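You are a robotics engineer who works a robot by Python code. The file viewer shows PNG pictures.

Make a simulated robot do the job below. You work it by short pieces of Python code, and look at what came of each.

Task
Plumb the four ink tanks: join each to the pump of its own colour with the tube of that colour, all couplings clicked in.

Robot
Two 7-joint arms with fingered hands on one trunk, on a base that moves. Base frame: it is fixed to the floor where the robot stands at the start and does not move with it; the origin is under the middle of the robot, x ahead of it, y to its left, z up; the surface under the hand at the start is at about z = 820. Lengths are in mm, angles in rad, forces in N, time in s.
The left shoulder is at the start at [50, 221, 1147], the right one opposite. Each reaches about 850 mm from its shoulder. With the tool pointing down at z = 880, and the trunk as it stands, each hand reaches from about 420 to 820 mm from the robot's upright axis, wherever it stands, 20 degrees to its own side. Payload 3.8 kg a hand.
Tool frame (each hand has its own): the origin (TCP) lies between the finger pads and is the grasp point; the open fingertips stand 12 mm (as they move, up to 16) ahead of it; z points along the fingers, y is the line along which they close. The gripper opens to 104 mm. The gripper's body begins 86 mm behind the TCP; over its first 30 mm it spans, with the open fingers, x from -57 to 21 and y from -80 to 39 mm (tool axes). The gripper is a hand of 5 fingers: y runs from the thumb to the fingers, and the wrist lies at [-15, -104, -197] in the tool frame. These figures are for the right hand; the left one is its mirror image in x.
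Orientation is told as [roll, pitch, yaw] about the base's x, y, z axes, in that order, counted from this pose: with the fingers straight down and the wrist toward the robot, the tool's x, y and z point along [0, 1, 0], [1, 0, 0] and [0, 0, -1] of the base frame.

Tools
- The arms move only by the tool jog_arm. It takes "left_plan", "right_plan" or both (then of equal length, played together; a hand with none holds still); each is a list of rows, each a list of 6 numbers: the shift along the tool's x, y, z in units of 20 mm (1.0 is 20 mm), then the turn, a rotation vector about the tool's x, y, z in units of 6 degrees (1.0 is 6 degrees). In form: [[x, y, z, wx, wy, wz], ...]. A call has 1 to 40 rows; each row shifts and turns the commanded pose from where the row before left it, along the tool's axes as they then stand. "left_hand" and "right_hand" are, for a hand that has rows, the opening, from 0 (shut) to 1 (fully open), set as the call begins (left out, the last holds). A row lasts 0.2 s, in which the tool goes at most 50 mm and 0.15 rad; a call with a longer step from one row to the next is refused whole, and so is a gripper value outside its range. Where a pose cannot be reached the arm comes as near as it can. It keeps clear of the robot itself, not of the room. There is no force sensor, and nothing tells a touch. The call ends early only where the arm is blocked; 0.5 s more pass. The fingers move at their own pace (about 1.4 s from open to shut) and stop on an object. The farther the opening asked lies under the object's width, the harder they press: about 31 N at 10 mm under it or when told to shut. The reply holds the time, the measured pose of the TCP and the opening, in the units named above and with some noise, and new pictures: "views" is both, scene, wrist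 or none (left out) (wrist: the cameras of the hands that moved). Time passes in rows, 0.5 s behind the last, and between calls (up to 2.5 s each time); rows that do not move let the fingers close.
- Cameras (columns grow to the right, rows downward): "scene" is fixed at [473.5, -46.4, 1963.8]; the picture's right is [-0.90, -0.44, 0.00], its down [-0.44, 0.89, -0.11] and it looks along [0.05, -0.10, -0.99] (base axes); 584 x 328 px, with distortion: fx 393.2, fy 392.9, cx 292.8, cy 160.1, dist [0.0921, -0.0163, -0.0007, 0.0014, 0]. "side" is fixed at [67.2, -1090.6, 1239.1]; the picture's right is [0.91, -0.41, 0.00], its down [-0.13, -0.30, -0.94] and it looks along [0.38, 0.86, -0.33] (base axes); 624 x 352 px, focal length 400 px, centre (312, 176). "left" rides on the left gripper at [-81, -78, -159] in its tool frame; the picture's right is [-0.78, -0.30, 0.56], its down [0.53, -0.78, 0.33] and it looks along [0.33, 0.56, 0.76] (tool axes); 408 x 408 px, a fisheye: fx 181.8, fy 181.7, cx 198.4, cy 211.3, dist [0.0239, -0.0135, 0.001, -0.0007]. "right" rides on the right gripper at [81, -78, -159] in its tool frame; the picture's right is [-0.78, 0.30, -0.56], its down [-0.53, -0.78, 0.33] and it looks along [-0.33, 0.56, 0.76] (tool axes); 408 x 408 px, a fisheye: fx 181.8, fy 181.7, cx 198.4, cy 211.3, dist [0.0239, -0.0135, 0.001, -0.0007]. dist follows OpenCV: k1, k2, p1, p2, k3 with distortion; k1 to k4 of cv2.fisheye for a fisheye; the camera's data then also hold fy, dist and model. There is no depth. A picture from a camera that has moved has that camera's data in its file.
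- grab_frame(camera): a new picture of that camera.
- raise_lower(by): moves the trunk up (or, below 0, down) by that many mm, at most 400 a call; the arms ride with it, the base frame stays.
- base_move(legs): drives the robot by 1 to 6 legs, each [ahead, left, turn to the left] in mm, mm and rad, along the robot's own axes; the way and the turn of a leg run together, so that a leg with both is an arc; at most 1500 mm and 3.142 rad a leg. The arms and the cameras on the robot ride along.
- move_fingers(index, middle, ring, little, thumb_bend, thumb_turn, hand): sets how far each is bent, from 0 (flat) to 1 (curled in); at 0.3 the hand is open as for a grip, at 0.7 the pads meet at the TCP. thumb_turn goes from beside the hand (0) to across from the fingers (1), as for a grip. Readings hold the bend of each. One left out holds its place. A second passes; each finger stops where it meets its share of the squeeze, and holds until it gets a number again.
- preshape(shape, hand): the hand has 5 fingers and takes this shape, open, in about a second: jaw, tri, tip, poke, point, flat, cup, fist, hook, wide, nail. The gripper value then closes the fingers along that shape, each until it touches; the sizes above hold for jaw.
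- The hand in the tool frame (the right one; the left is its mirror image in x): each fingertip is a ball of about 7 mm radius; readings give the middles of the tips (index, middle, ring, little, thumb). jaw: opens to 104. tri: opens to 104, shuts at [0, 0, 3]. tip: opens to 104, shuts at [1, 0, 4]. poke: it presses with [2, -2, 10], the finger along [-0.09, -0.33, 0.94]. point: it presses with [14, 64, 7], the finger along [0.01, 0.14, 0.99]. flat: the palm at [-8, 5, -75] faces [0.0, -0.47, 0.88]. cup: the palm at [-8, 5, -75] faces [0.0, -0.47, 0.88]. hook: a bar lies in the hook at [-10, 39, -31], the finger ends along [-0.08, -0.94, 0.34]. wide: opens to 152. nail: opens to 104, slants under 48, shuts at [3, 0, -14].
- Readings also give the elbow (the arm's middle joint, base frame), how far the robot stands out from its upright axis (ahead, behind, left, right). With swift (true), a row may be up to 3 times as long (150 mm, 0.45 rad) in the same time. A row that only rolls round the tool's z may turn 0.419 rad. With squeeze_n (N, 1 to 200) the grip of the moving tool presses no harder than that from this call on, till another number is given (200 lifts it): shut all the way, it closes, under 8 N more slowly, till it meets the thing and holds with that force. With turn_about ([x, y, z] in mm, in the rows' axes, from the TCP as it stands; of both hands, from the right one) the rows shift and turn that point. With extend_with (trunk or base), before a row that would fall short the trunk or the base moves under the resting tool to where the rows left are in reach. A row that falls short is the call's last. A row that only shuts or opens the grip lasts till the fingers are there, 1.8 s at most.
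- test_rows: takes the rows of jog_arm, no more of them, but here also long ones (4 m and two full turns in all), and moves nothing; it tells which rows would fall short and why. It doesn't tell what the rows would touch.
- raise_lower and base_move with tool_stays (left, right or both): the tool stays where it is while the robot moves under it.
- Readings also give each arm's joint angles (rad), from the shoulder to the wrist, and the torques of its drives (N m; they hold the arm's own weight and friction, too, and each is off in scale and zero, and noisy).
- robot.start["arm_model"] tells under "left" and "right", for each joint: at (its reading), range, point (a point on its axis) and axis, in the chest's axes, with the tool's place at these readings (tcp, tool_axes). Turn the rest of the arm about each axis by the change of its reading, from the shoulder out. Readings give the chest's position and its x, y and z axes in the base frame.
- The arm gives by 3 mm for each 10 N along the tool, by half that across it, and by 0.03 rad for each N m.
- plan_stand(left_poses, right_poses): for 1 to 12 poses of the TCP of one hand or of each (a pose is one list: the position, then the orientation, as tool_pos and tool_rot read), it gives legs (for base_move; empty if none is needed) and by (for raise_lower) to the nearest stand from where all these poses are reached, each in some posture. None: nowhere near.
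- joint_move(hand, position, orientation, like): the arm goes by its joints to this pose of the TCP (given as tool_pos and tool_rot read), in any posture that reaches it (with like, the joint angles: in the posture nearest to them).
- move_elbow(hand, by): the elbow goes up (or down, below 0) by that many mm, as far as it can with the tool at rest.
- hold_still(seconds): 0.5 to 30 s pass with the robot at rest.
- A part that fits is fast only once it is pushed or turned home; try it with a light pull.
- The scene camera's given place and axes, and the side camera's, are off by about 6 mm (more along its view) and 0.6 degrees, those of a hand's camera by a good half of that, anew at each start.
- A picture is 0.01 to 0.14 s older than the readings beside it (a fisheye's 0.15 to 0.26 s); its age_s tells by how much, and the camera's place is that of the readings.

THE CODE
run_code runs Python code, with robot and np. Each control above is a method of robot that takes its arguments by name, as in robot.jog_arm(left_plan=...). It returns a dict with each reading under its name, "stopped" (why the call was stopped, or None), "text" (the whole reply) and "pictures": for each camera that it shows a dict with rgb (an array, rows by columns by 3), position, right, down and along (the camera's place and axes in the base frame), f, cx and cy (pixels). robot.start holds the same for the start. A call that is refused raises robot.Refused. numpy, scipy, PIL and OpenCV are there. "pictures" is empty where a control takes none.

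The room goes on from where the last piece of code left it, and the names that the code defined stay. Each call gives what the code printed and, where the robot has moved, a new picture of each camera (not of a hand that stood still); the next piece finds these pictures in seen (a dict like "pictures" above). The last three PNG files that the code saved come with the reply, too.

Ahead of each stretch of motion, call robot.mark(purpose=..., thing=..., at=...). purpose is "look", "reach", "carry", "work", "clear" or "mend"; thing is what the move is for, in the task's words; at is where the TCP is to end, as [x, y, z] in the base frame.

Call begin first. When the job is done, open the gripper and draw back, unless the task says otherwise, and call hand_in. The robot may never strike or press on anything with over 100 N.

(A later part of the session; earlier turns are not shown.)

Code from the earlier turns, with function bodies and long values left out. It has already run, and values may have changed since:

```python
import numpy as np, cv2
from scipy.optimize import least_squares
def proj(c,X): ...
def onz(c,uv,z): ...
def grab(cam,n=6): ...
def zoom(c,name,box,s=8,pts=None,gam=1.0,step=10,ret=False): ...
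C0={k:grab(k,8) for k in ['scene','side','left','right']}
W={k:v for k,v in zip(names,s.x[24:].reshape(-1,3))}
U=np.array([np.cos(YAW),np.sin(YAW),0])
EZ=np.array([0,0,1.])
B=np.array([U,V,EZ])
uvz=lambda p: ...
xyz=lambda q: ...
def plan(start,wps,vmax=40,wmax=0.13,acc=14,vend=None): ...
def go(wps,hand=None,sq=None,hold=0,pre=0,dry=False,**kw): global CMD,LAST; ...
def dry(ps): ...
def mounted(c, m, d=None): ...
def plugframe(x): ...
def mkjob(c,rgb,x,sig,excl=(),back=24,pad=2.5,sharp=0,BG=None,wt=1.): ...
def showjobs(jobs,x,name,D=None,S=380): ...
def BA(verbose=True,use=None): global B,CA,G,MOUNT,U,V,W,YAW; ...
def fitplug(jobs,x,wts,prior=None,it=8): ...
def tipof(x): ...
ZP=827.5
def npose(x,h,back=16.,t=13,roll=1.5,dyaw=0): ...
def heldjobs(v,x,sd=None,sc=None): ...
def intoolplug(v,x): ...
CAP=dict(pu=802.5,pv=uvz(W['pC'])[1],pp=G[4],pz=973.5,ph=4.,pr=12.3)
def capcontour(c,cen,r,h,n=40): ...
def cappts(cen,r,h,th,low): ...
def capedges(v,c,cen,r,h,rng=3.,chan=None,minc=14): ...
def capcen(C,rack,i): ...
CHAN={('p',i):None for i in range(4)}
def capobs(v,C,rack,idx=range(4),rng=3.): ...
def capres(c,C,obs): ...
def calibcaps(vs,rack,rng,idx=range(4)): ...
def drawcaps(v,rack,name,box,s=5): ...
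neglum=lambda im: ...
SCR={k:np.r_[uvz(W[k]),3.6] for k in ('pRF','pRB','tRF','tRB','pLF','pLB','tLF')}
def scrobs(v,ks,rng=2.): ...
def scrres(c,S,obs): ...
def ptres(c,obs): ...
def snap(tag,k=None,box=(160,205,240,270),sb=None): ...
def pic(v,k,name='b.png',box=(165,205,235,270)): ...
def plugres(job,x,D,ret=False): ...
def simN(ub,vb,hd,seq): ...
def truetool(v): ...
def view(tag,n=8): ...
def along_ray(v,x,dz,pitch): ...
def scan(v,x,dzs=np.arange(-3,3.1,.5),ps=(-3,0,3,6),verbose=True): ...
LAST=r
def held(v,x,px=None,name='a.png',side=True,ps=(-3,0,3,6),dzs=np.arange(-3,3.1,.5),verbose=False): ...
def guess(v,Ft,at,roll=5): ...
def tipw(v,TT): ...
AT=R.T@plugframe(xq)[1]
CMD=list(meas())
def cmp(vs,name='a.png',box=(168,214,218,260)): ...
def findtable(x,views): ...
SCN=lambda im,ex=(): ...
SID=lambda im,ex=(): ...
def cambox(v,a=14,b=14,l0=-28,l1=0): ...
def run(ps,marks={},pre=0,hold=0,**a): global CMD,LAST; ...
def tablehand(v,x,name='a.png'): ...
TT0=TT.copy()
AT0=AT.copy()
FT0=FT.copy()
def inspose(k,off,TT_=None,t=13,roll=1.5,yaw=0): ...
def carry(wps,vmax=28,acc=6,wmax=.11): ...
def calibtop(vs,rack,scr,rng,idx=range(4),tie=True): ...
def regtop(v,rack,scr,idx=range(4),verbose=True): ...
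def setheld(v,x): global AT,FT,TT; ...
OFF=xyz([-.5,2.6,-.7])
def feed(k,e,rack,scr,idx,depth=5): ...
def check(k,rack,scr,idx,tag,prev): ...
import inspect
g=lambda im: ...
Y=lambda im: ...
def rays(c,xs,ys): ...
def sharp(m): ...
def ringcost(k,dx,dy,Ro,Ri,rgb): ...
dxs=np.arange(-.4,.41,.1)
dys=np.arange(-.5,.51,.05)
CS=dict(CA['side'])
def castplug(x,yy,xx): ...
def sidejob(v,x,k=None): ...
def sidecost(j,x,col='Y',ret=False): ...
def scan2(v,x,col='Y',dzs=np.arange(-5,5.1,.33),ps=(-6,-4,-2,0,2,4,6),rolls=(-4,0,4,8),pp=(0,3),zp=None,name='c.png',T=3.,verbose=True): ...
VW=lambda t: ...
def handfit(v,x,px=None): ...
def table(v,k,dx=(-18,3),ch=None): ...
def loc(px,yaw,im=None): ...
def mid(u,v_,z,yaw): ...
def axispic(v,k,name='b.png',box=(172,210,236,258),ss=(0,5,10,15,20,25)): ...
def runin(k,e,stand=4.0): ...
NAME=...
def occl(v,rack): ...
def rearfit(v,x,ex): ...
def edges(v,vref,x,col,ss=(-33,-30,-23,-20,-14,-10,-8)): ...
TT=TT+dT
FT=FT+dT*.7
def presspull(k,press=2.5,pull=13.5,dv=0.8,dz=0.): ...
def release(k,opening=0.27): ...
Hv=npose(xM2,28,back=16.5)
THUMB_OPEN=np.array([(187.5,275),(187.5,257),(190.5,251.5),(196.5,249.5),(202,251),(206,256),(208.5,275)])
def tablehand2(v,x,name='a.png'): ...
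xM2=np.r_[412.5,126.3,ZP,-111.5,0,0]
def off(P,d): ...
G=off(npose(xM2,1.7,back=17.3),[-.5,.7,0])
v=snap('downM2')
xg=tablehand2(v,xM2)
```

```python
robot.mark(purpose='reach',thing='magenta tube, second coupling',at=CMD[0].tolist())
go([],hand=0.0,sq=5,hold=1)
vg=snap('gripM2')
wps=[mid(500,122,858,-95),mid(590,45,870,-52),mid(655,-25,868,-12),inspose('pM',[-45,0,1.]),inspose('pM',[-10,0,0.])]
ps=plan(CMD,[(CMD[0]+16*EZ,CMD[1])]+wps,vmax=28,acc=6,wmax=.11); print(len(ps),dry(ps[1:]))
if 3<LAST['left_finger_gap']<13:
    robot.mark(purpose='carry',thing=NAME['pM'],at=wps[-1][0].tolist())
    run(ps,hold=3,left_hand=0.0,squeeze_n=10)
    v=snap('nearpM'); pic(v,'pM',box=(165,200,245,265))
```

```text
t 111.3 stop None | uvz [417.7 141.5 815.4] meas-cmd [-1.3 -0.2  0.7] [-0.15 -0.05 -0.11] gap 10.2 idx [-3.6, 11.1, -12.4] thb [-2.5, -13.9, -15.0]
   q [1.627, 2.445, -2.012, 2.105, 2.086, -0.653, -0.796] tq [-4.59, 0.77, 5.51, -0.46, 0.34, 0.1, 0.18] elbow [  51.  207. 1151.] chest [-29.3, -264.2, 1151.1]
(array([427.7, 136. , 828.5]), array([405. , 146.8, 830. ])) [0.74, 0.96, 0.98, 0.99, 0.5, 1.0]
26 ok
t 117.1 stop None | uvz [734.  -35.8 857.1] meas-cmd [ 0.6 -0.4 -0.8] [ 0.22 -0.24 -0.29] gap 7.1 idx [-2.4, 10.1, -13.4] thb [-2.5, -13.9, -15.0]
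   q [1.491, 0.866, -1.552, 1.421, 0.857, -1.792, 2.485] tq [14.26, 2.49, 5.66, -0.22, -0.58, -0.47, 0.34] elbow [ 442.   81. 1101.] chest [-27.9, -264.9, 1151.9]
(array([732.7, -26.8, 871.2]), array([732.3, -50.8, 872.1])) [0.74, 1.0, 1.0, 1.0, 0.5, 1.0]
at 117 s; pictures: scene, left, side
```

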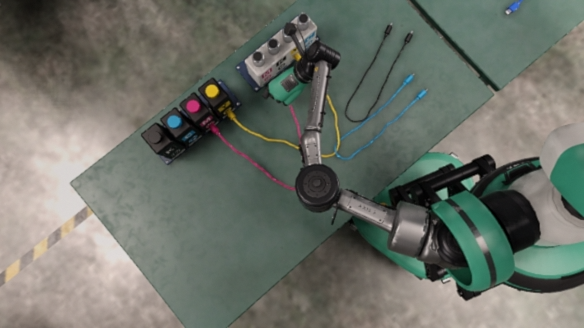

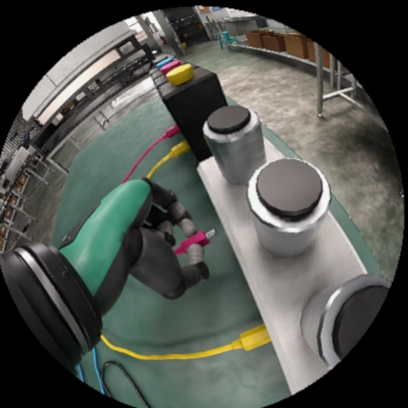

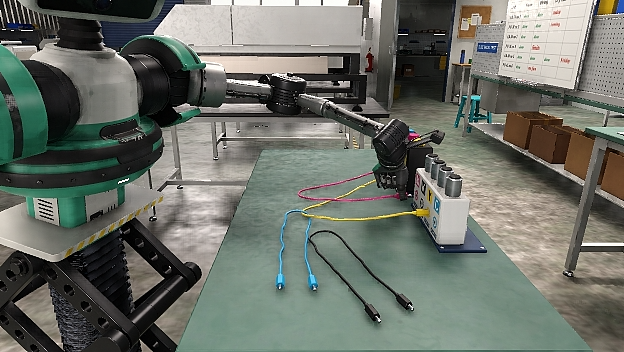

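```python
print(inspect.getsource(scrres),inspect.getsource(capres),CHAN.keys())
def regtop2(v,racks,scr=(),verbose=True):
    v.setdefault('dv',np.zeros(6)); v['dv'][:3]=OFF; v['cam']=mounted(v,MOUNT,v['dv']); soft=lambda r: r/np.sqrt(1+(r/1.2)**2)
    for rng,sc_ in ((7,3.),(5,2.),(3,1.),(2,.5),(1.5,.4)):
        v['caps']={}
        for rack,idx in racks: v['caps'].update(capobs(v,CAP,rack,idx,rng))
        v['scr']=scrobs(v,scr,min(rng,2.5))
        def f(d):
            c=mounted(v,MOUNT,d); return np.concatenate([soft(capres(c,CAP,v['caps'])/sc_)*.5,soft(scrres(c,SCR,v['scr'])/sc_)*.7 if scr else [],(d[:3]-OFF)/1.0,d[3:]/.0015])
        v['dv']=least_squares(f,v['dv'],x_scale=[1,1,1,.003,.003,.003]).x; v['cam']=mounted(v,MOUNT,v['dv'])
    e=capres(v['cam'],CAP,v['caps'])
    if verbose: print(v['tag'],'caps',len(e),np.median(np.abs(e)).round(2),'dv',uvz(v['dv'][:3]).round(2),np.degrees(B@v['dv'][3:]).round(2),'true-cmd',uvz(truetool(v)[0]-v['cmd'][0]).round(2))
def capspic(v,racks,ks,name='a.png',box=(140,50,408,400)):
    pts=[proj(v['cam'],[W[k]-s*U for k in ks for s in (0,25.3)])]
    for rack,idx in racks:
        for i in idx: pts.append(proj(v['cam'],cappts(capcen(CAP,rack,i),CAP[rack+'r'],CAP[rack+'h'],*capcontour(v['cam'],capcen(CAP,rack,i),CAP[rack+'r'],CAP[rack+'h'])[:2])))
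    zoom(v,name,box,4,pts=np.vstack(pts),step=20)
OFF=xyz([-.7,.6,-.6])
v=snap('nearpM2'); v['sd']=grab('side',8); RK=[('p',(2,3)),('t',(0,))]; regtop2(v,RK); capspic(v,[('p',(1,2,3)),('t',(0,))],['pM','pY','tY'])
x=handfit(v,guess(v,FT0,AT0)); print(x.round(1),(tipw(v,TT0)-uvz(W['pM'])).round(2))
table(v,'pM',dx=(-22,3),ch=0); table(v,'pM',dx=(-22,3)); table({'sd':C0['side']},'pM',dx=(-22,3)); pic(v,'pM',box=(170,205,235,265)); axispic(v,'pM','c.png');
```

```text
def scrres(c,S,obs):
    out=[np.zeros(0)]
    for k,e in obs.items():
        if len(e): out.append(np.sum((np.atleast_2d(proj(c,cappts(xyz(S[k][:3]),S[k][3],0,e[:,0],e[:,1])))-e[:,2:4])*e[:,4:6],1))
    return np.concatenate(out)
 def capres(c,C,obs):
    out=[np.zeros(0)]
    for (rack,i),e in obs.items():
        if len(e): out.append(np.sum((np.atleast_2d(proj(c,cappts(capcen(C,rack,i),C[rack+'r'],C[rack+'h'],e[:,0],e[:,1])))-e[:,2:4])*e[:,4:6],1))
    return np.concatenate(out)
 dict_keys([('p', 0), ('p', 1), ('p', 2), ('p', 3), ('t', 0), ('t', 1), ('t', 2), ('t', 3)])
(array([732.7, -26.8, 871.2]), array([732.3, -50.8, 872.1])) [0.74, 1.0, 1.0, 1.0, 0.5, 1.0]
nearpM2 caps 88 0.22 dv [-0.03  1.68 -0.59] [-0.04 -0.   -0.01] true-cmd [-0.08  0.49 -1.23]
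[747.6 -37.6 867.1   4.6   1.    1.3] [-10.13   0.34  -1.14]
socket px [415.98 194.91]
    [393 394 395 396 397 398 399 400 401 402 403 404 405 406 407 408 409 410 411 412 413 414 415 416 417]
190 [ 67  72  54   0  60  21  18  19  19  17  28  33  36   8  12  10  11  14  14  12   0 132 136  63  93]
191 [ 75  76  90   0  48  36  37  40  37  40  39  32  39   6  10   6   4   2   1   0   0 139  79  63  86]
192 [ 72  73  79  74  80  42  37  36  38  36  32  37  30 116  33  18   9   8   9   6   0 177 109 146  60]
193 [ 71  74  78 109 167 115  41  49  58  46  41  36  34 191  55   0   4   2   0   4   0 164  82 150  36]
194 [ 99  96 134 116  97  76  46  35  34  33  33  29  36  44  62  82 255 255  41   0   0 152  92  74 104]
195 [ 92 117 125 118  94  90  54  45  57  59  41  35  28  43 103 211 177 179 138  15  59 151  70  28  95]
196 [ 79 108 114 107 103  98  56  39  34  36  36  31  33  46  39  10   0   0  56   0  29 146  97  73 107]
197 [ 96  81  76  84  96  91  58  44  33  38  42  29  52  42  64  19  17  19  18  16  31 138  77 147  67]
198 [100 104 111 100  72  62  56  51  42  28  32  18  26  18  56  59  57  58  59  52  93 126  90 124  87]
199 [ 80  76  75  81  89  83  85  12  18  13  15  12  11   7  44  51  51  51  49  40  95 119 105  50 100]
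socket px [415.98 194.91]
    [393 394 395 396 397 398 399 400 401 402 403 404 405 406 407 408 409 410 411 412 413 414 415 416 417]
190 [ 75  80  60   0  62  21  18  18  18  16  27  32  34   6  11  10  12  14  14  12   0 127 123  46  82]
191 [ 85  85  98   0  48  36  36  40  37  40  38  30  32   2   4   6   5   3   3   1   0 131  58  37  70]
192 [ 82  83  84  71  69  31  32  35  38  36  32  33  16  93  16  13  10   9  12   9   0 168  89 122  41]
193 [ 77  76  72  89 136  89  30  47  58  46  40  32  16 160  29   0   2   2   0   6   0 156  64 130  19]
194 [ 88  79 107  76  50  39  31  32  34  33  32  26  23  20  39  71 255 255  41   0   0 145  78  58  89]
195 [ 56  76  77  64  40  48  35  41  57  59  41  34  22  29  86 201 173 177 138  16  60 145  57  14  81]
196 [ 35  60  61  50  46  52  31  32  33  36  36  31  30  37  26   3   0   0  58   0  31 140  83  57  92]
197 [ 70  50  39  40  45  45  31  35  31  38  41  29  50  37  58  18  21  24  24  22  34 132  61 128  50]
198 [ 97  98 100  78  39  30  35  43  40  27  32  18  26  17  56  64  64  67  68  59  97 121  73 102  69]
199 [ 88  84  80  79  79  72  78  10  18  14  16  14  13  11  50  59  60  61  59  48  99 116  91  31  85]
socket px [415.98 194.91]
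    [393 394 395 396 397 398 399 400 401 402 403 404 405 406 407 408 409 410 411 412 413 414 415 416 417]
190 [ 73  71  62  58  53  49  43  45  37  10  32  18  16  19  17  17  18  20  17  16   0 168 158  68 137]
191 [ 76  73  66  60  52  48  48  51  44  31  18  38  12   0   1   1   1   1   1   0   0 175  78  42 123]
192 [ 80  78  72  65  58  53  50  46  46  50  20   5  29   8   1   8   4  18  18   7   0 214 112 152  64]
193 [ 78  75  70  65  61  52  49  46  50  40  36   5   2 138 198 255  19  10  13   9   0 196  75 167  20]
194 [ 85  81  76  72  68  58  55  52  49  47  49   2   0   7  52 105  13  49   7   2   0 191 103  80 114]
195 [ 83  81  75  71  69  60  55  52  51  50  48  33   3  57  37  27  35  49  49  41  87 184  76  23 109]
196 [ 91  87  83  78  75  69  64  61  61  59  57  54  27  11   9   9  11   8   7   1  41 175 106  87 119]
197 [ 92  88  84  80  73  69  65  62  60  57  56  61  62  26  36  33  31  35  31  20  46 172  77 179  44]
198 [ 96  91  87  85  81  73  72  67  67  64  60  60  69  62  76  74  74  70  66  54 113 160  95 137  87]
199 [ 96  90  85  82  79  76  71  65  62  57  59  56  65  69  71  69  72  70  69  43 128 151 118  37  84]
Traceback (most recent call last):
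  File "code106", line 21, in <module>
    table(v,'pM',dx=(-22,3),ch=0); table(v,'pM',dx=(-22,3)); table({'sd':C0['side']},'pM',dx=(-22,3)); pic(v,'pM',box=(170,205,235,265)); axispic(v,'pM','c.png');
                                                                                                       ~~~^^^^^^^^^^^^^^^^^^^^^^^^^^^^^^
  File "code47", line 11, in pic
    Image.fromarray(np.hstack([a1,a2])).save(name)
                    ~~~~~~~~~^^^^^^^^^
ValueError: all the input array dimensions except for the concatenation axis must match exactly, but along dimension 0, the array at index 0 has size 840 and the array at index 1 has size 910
at 117 s; pictures: a.png
```

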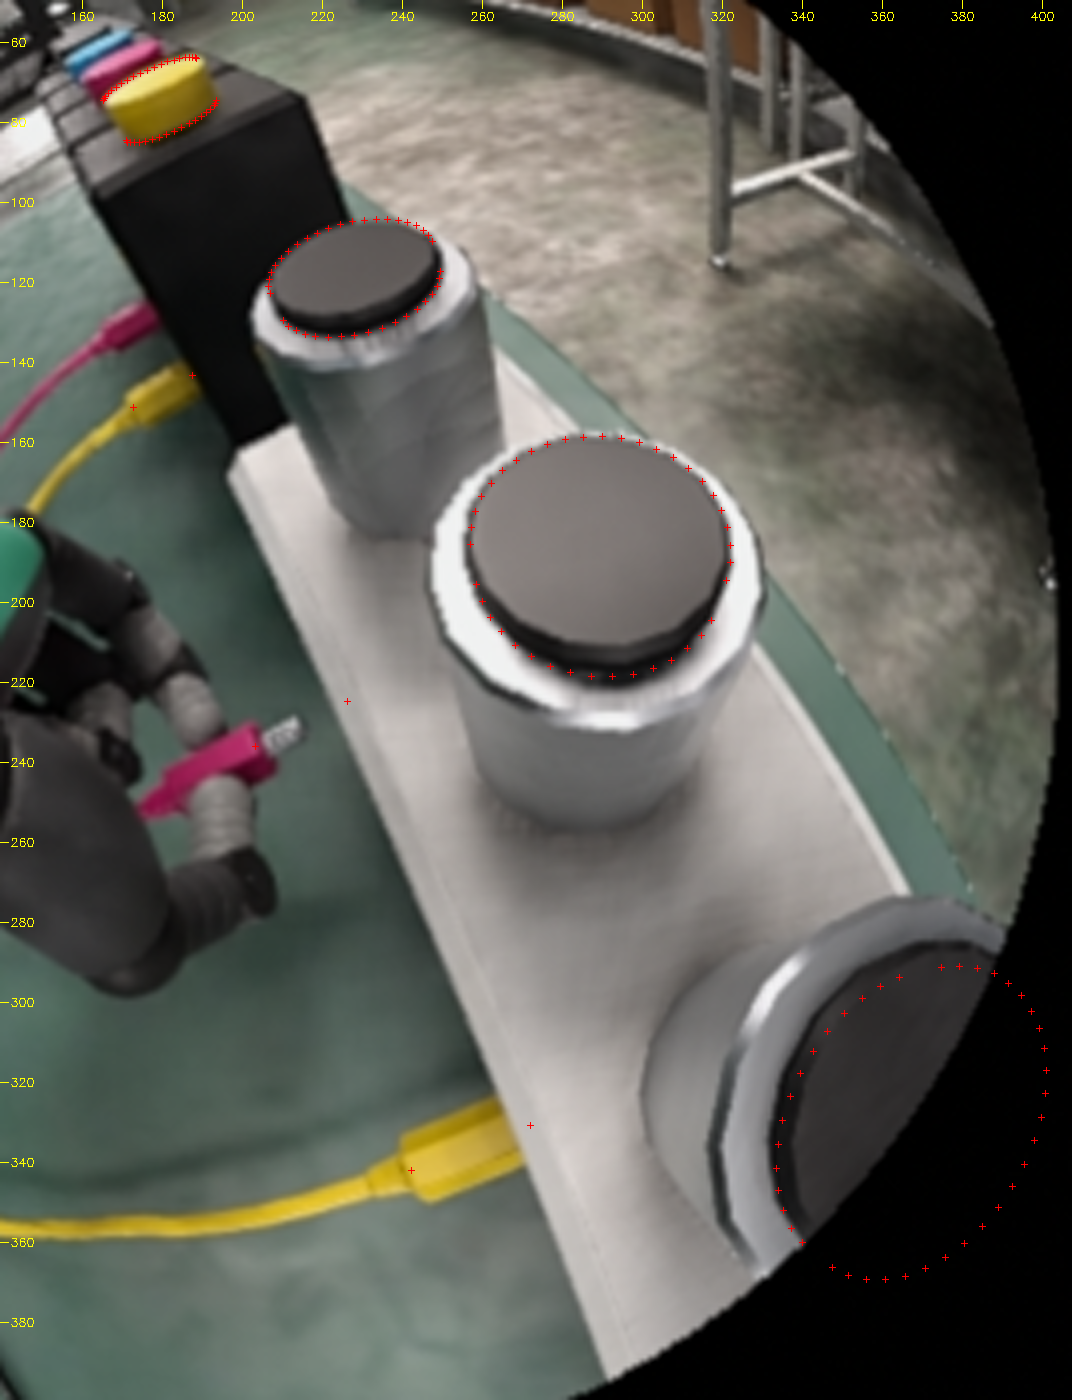

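```python
for Ro,Ri in [(13.5,6),(14.5,6),(14.5,7),(15.5,7),(13.5,7),(12.6,7),(12.6,8.5),(14.5,8.5)]:
    Cc=np.array([[[ringcost(k,dx,dy,Ro,Ri,C0['side']['rgb']) for dx in dxs] for dy in dys] for k in ('pC','pK','pM')])
    T_=Cc.sum(0); i,j=np.unravel_index(T_.argmin(),T_.shape); print(Ro,Ri,'dy',dys[i].round(2),'dx',dxs[j].round(2),T_.min().round(3),Cc[:,i,j].round(2),T_.min(1).round(2))
def refplug(v,k,name=None):
    x=np.r_[uvz(W[k]),0,0,0]; ex=occl(v,k[0])
    for it in range(2):
        j=mkjob(v['cam'],v['rgb'],x,.72,excl=[ex],back=33,pad=2); x=fitplug([j],x,[1/15],prior=[20,20,.01,.01,.01,20],it=5)
    print('ref',k,(x[:3]-uvz(W[k])).round(2),x[3:].round(1))
    if name: showjobs([j],x,name)
    return x
def occl(v,rack):
    zt=955. if rack=='t' else 929.; vc=uvz(v['cam']['position'])[1]
    p=proj(v['cam'],[xyz([770.,q,zt]) for q in np.linspace(vc-40,vc+70,16)]); return np.vstack([p-[2.2,0],p[::-1]+[60,-20]])
refplug(v,'pY','a.png'); refplug(VW('neartM2'),'tY')
def byrow(v,x,row,pitch,s=5.):
    f=lambda dz:(lambda q:proj(CS,xyz(q[:3])+s*plugframe(q)[1])[1])(along_ray(v,x,dz,pitch))
    a,b=f(0),f(3); return along_ray(v,x,3*(row-a)/(b-a),pitch)
xh=byrow(v,x,195.05,3.6); print(xh.round(1),'tip-socket',(tipof(xh)-uvz(W['pM'])).round(2),[q.round(2) for q in intoolplug(v,xh)])
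pic(v,'pM'); axispic(v,'pM','c.png');
```

```text
13.5 6 dy 0.15 dx -0.1 1.947 [0.81 0.53 0.61] [2.22 2.2  2.13 2.13 2.08 2.02 2.   1.95 2.01 2.01 2.03 2.03 1.98 1.95 1.95 1.95 1.99 2.02 2.02 2.05 2.05]
14.5 6 dy 0.2 dx -0.0 1.971 [0.78 0.6  0.59] [2.29 2.24 2.19 2.21 2.22 2.17 2.17 2.1  2.08 2.06 1.99 2.03 1.98 1.99 1.97 1.97 2.03 2.02 2.02 2.04 2.05]
14.5 7 dy 0.2 dx -0.0 1.861 [0.71 0.56 0.59] [2.17 2.16 2.12 2.11 2.11 2.05 2.05 1.98 1.96 1.96 1.89 1.89 1.87 1.88 1.86 1.86 1.91 1.89 1.92 1.93 1.94]
15.5 7 dy 0.45 dx 0.1 2.098 [0.81 0.68 0.61] [2.19 2.18 2.16 2.16 2.15 2.15 2.18 2.2  2.2  2.22 2.22 2.22 2.22 2.2  2.2  2.2  2.25 2.23 2.17 2.1  2.1 ]
13.5 7 dy 0.25 dx -0.0 1.78 [0.67 0.5  0.61] [2.08 2.03 1.97 1.92 1.87 1.81 1.85 1.87 1.89 1.89 1.94 1.89 1.87 1.83 1.83 1.78 1.78 1.83 1.89 1.89 1.89]
12.6 7 dy -0.15 dx -0.0 1.901 [0.72 0.6  0.59] [2.05 2.05 2.01 1.97 1.97 1.97 1.97 1.9  1.95 1.97 1.98 1.99 1.97 1.95 2.04 2.1  2.14 2.19 2.17 2.19 2.19]
12.6 8.5 dy -0.0 dx -0.1 1.544 [0.61 0.28 0.65] [1.95 1.95 1.88 1.86 1.86 1.77 1.76 1.63 1.58 1.59 1.54 1.55 1.57 1.57 1.72 1.75 1.75 1.87 1.87 1.87 1.96]
14.5 8.5 dy -0.0 dx -0.0 1.687 [0.62 0.52 0.55] [2.16 2.1  2.02 2.   2.   1.94 1.94 1.89 1.85 1.75 1.69 1.73 1.69 1.69 1.72 1.74 1.73 1.73 1.74 1.83 1.85]
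ref pY [ 0.66 -0.02 -0.  ] [ 0.  -0.  -1.9]
ref tY [-0.26  0.    0.  ] [ 0.  -0.  -5.2]
[747.7 -38.1 868.    3.2   3.6   1.3] tip-socket [-12.94  -0.43   0.14] [array([-16.59,  -2.75,  -7.78]), array([-0.98,  0.06,  0.17])]
at 117 s; pictures: a.png, b.png, c.png
```

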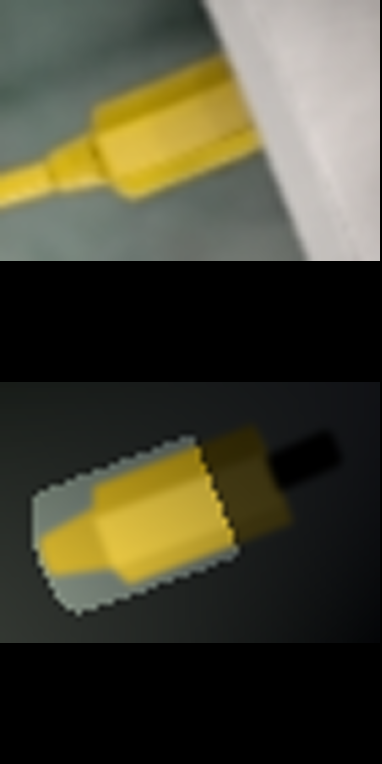

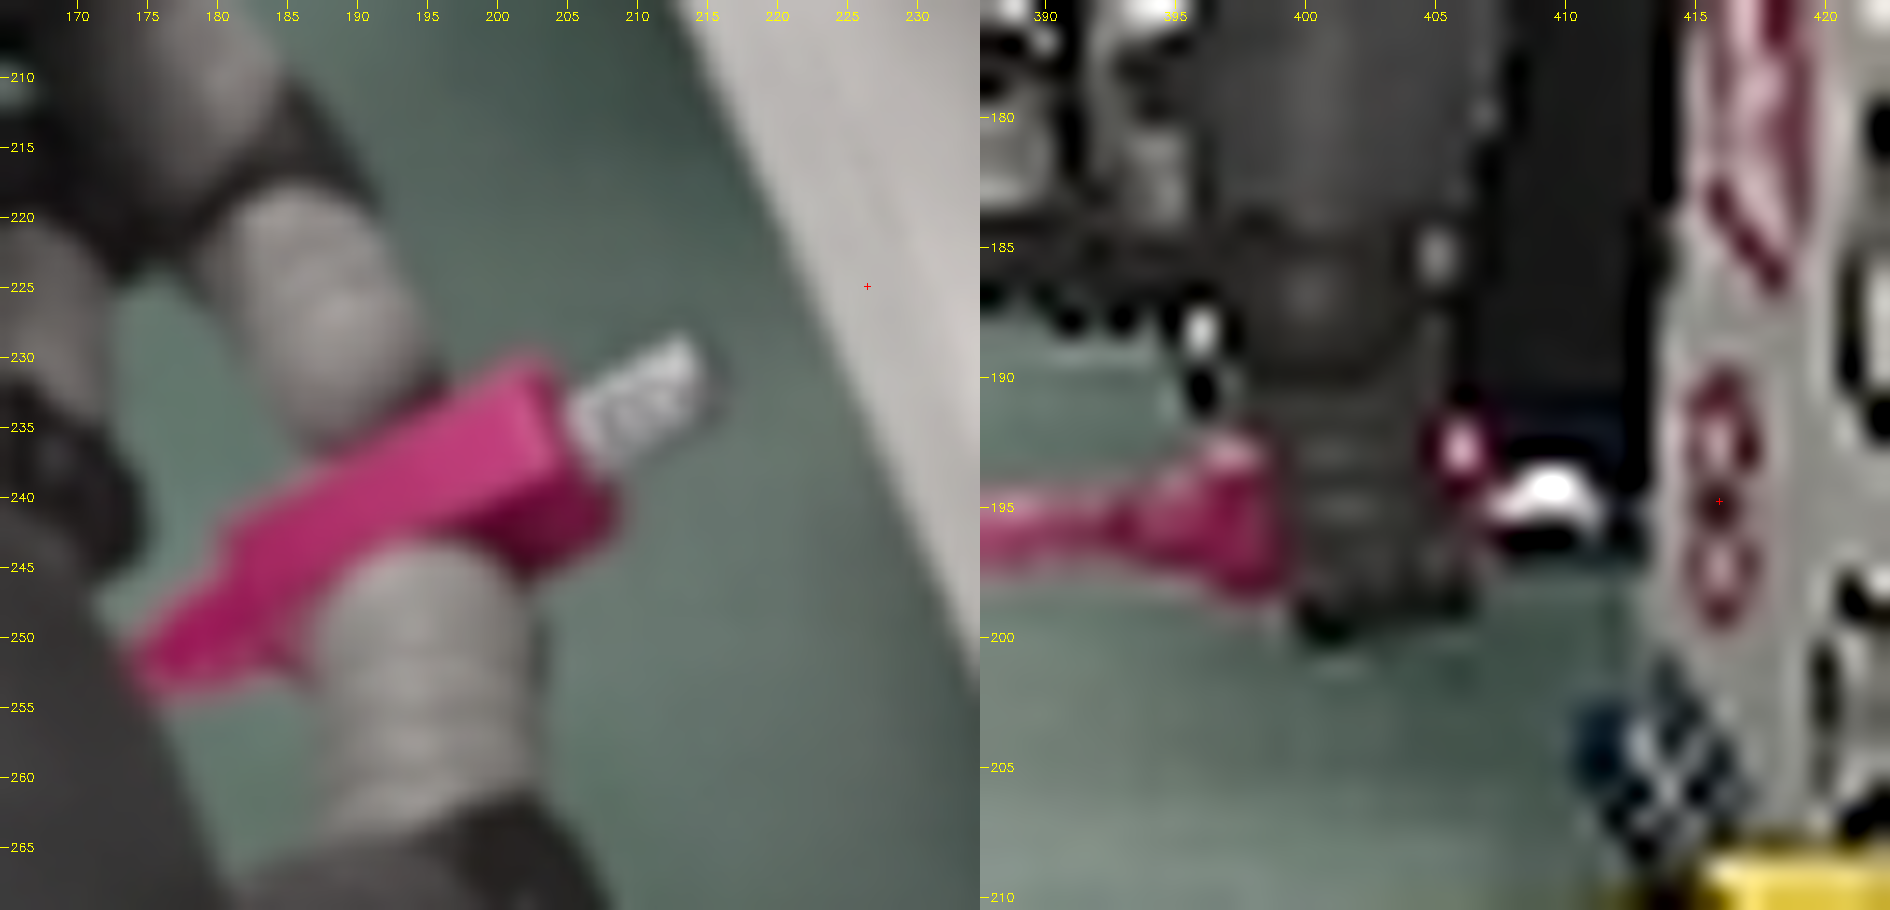

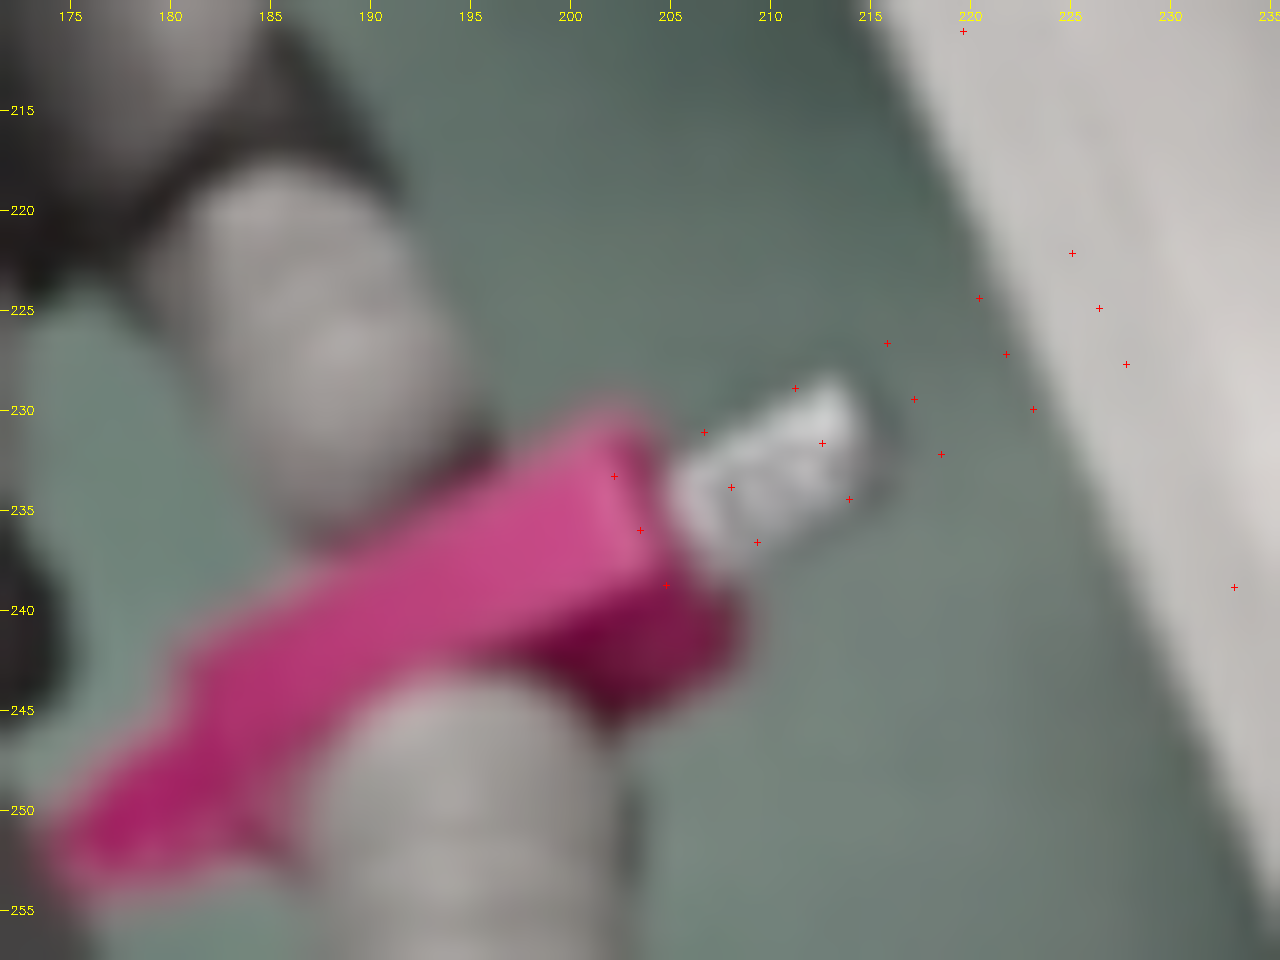

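```python
xh[1]-=.2; setheld(v,xh); w=v; xw=xh.copy(); e=uvz(W['pM'])-tipw(v,TT); print(e)
runin('pM',e,3.5)
def near(k,tag,col,RK,scr=()):
    v=snap(tag); v['sd']=grab('side',6); regtop2(v,RK,scr); print('tip-socket',(tipw(v,TT)-uvz(W[k])).round(2))
    p,R=truetool(v); print('rows: tip %.2f pin %.2f rear %.2f cone %.2f'%tuple(proj(CS,p+R@(FT+s*AT))[1] for s in (10,5,-25,-31)))
    d=edges(v,w,xw,col)-edges(w,w,xw,col); print('edge shifts',d[:,0].round(2),d[:2,1].round(2),d[2:,2].round(2))
    table(v,k,dx=(-19,3)); pic(v,k); cmp([w,v]); return v
v=near('pM','near2pM','M',RK)
```

```text
TT [-26.43  -2.33  -6.1 ] AT [-0.984  0.061  0.168]
[12.943  0.626 -0.141]
t 118.4 stop None | uvz [743.1 -34.7 856.7] meas-cmd [ 0.2  0.1 -1.1] [ 0.1  -0.24 -0.29] gap 7.1 idx [-2.4, 10.1, -13.4] thb [-2.5, -13.9, -15.0]
   q [1.492, 0.843, -1.548, 1.37, 0.852, -1.777, 2.463] tq [14.27, 1.49, 5.56, -0.94, -0.62, -0.42, 0.25] elbow [ 442.   73. 1102.] chest [-27.8, -264.9, 1151.9]
(array([741.5, -25.6, 871.4]), array([741.1, -49.6, 872.3])) [0.74, 1.0, 1.0, 1.0, 0.5, 1.0]
near2pM caps 81 0.31 dv [ 0.02  0.75 -1.28] [-0.04 -0.   -0.02] true-cmd [-0.66  0.18 -1.62]
tip-socket [-4.08 -0.31 -0.39]
rows: tip 195.10 pin 195.24 rear 196.13 cone 196.31
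edge shifts [ 0.05 -0.02  0.03 -0.01 -0.05 -0.05 -0.04] [0.02 0.05] [ 0.04 -0.03  0.02  0.07 -0.01]
socket px [415.98 194.91]
    [396 397 398 399 400 401 402 403 404 405 406 407 408 409 410 411 412 413 414 415 416 417]
190 [ 66  60  75   8  26  63  16  17  18  17  15  25  28  39  15  16  15   0 110 105  44  86]
191 [ 69  67  68  35  16  67  29  31  20  25  29  34  23  30   0   0   0   0 107  52  32  70]
192 [ 66  68  63  66  45  64  25  32  34  32  31  30  29  30   4   5   2   0 146  76 101  47]
193 [ 62  63  56  53 101 119  28  35  50  71  50  36  27  22 134   3   0   0 124  56 102  24]
194 [ 60  56  50 108  39  68  49  25  31  31  31  30  25  21  15  61  92 133 178  58  45  76]
195 [112  98 113 117  65  46  45  29  39  42  47  43  33  17  40  95  77  60  51  57  14  74]
196 [ 45  52  63  70  38  47  52  27  37  36  37  33  27  22  34  19  22  17  10  73  47  81]
197 [ 71  63  50  57  32  46  39  24  33  30  30  35  30  50  25  35  27  30 107  59 103  60]
198 [ 79  85  81  81  72  34  36  50  49  44  40  34  20  25  10  88  74  92  92  59  80  54]
199 [ 76  79  72  67  75  51  42  31  23  25  18  18  13  10   0  77  60  85  92  72  26  86]
at 118 s; pictures: scene, left, side, b.png, a.png
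```

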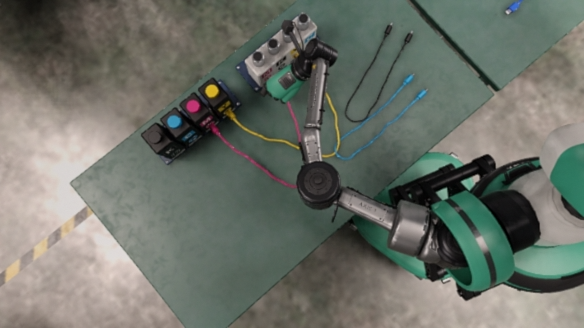

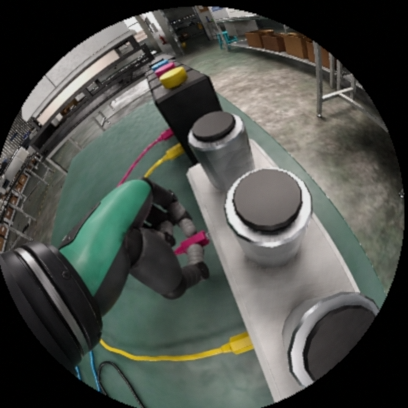

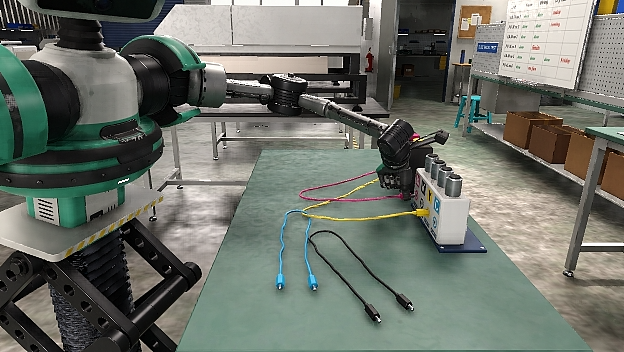

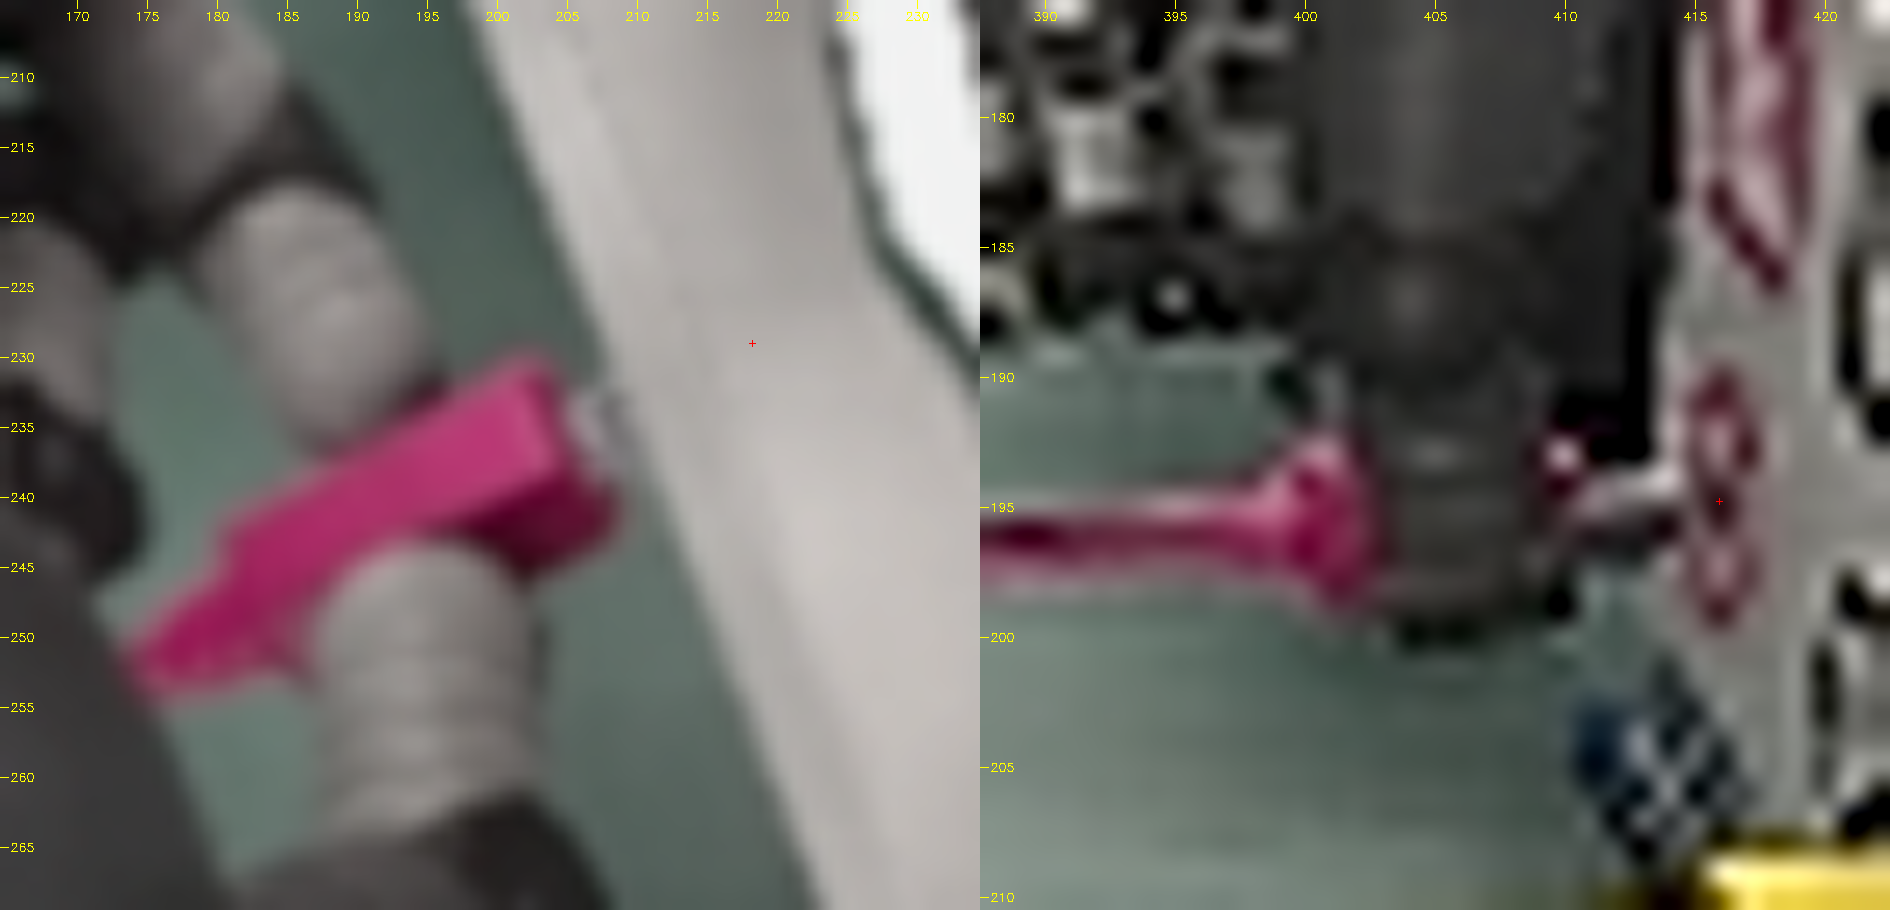

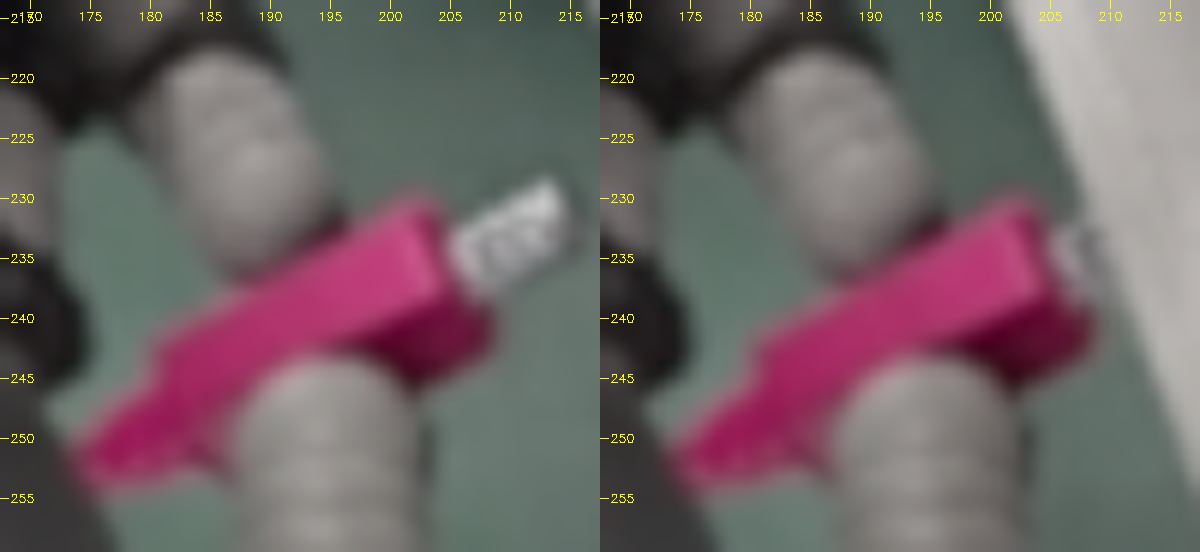

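```python
def feed2(k,dv,dz,du):
    P1=(CMD[0]+xyz([1.5,dv,dz]),CMD[1]); P2=(CMD[0]+xyz([du,dv,dz]),CMD[1])
    robot.mark(purpose='work',thing=NAME[k],at=P2[0].tolist()); go([P1,P2],vmax=2.2,acc=2.2,hold=1)
feed2('pM',.35,.1,7.5)
v=near('pM','fedpM','M',RK)
```

```text
t 119.7 stop None | uvz [749.9 -34.5 857.8] meas-cmd [-0.5 -0.1 -0.1] [ 0.22 -0.12 -0.17] gap 7.2 idx [-2.4, 10.1, -13.4] thb [-2.5, -13.9, -15.0]
   q [1.494, 0.826, -1.546, 1.332, 0.848, -1.768, 2.443] tq [15.72, 1.33, 6.23, -0.67, -1.02, 0.01, 0.34] elbow [ 448.   70. 1103.] chest [-28.2, -264.7, 1151.9]
(array([748.6, -24.9, 871.5]), array([748.2, -48.9, 872.4])) [0.74, 1.0, 1.0, 1.0, 0.5, 1.0]
fedpM caps 80 0.27 dv [-0.89  0.99 -1.43] [-0.    0.   -0.01] true-cmd [-2.05  0.85 -1.69]
tip-socket [ 2.05  0.72 -0.41]
rows: tip 194.96 pin 195.11 rear 195.98 cone 196.16
edge shifts [ 0.15 -0.01 -0.01  0.02 -0.03 -0.04  0.  ] [0.04 0.05] [-0.38 -0.08  0.03  0.26  0.06]
socket px [415.98 194.91]
    [396 397 398 399 400 401 402 403 404 405 406 407 408 409 410 411 412 413 414 415 416 417]
190 [ 58  55  46  44  54  30   5 100  27  18  17  18  18  33  41  46  13   6  86  87  41  57]
191 [ 66  61  53  52  51  50   0  50  43  33  35  40  43  38  34  46   9   0  82  53  43  45]
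192 [ 64  61  53  50  47  36  40  26  72  25  34  34  34  35  39  44   3   0 116  64  82  33]
193 [ 62  57  48  47  45  39  61 112  88  24  41  49  44  40  36  33  22   2 102  50  80  19]
194 [ 55  56  54  41  63  78  86  58  61  23  32  31  33  33  30  38  18  24  75  56  44  71]
195 [ 77  66  67  73  97  81  62  47  56  28  37  45  53  40  37  27  34   9  15   8  16  72]
196 [ 64  65  62  47  69  63  60  42  58  43  25  33  38  36  32  28  35  29  82  71  59  61]
197 [ 91  60  69  74  54  54  52  49  48  50  48  35  20  35  27  40  23  65  84  51  87  65]
198 [ 79  75  72  75  66  67  75  52  49  45  42  44  25  30  26  21   8  83  81  54  69  49]
199 [ 77  74  71  66  63  58  55  58  57  64  28  17  18  12   8   7   0  54  91  70  28  83]
at 120 s; pictures: scene, left, side, b.png, a.png
```

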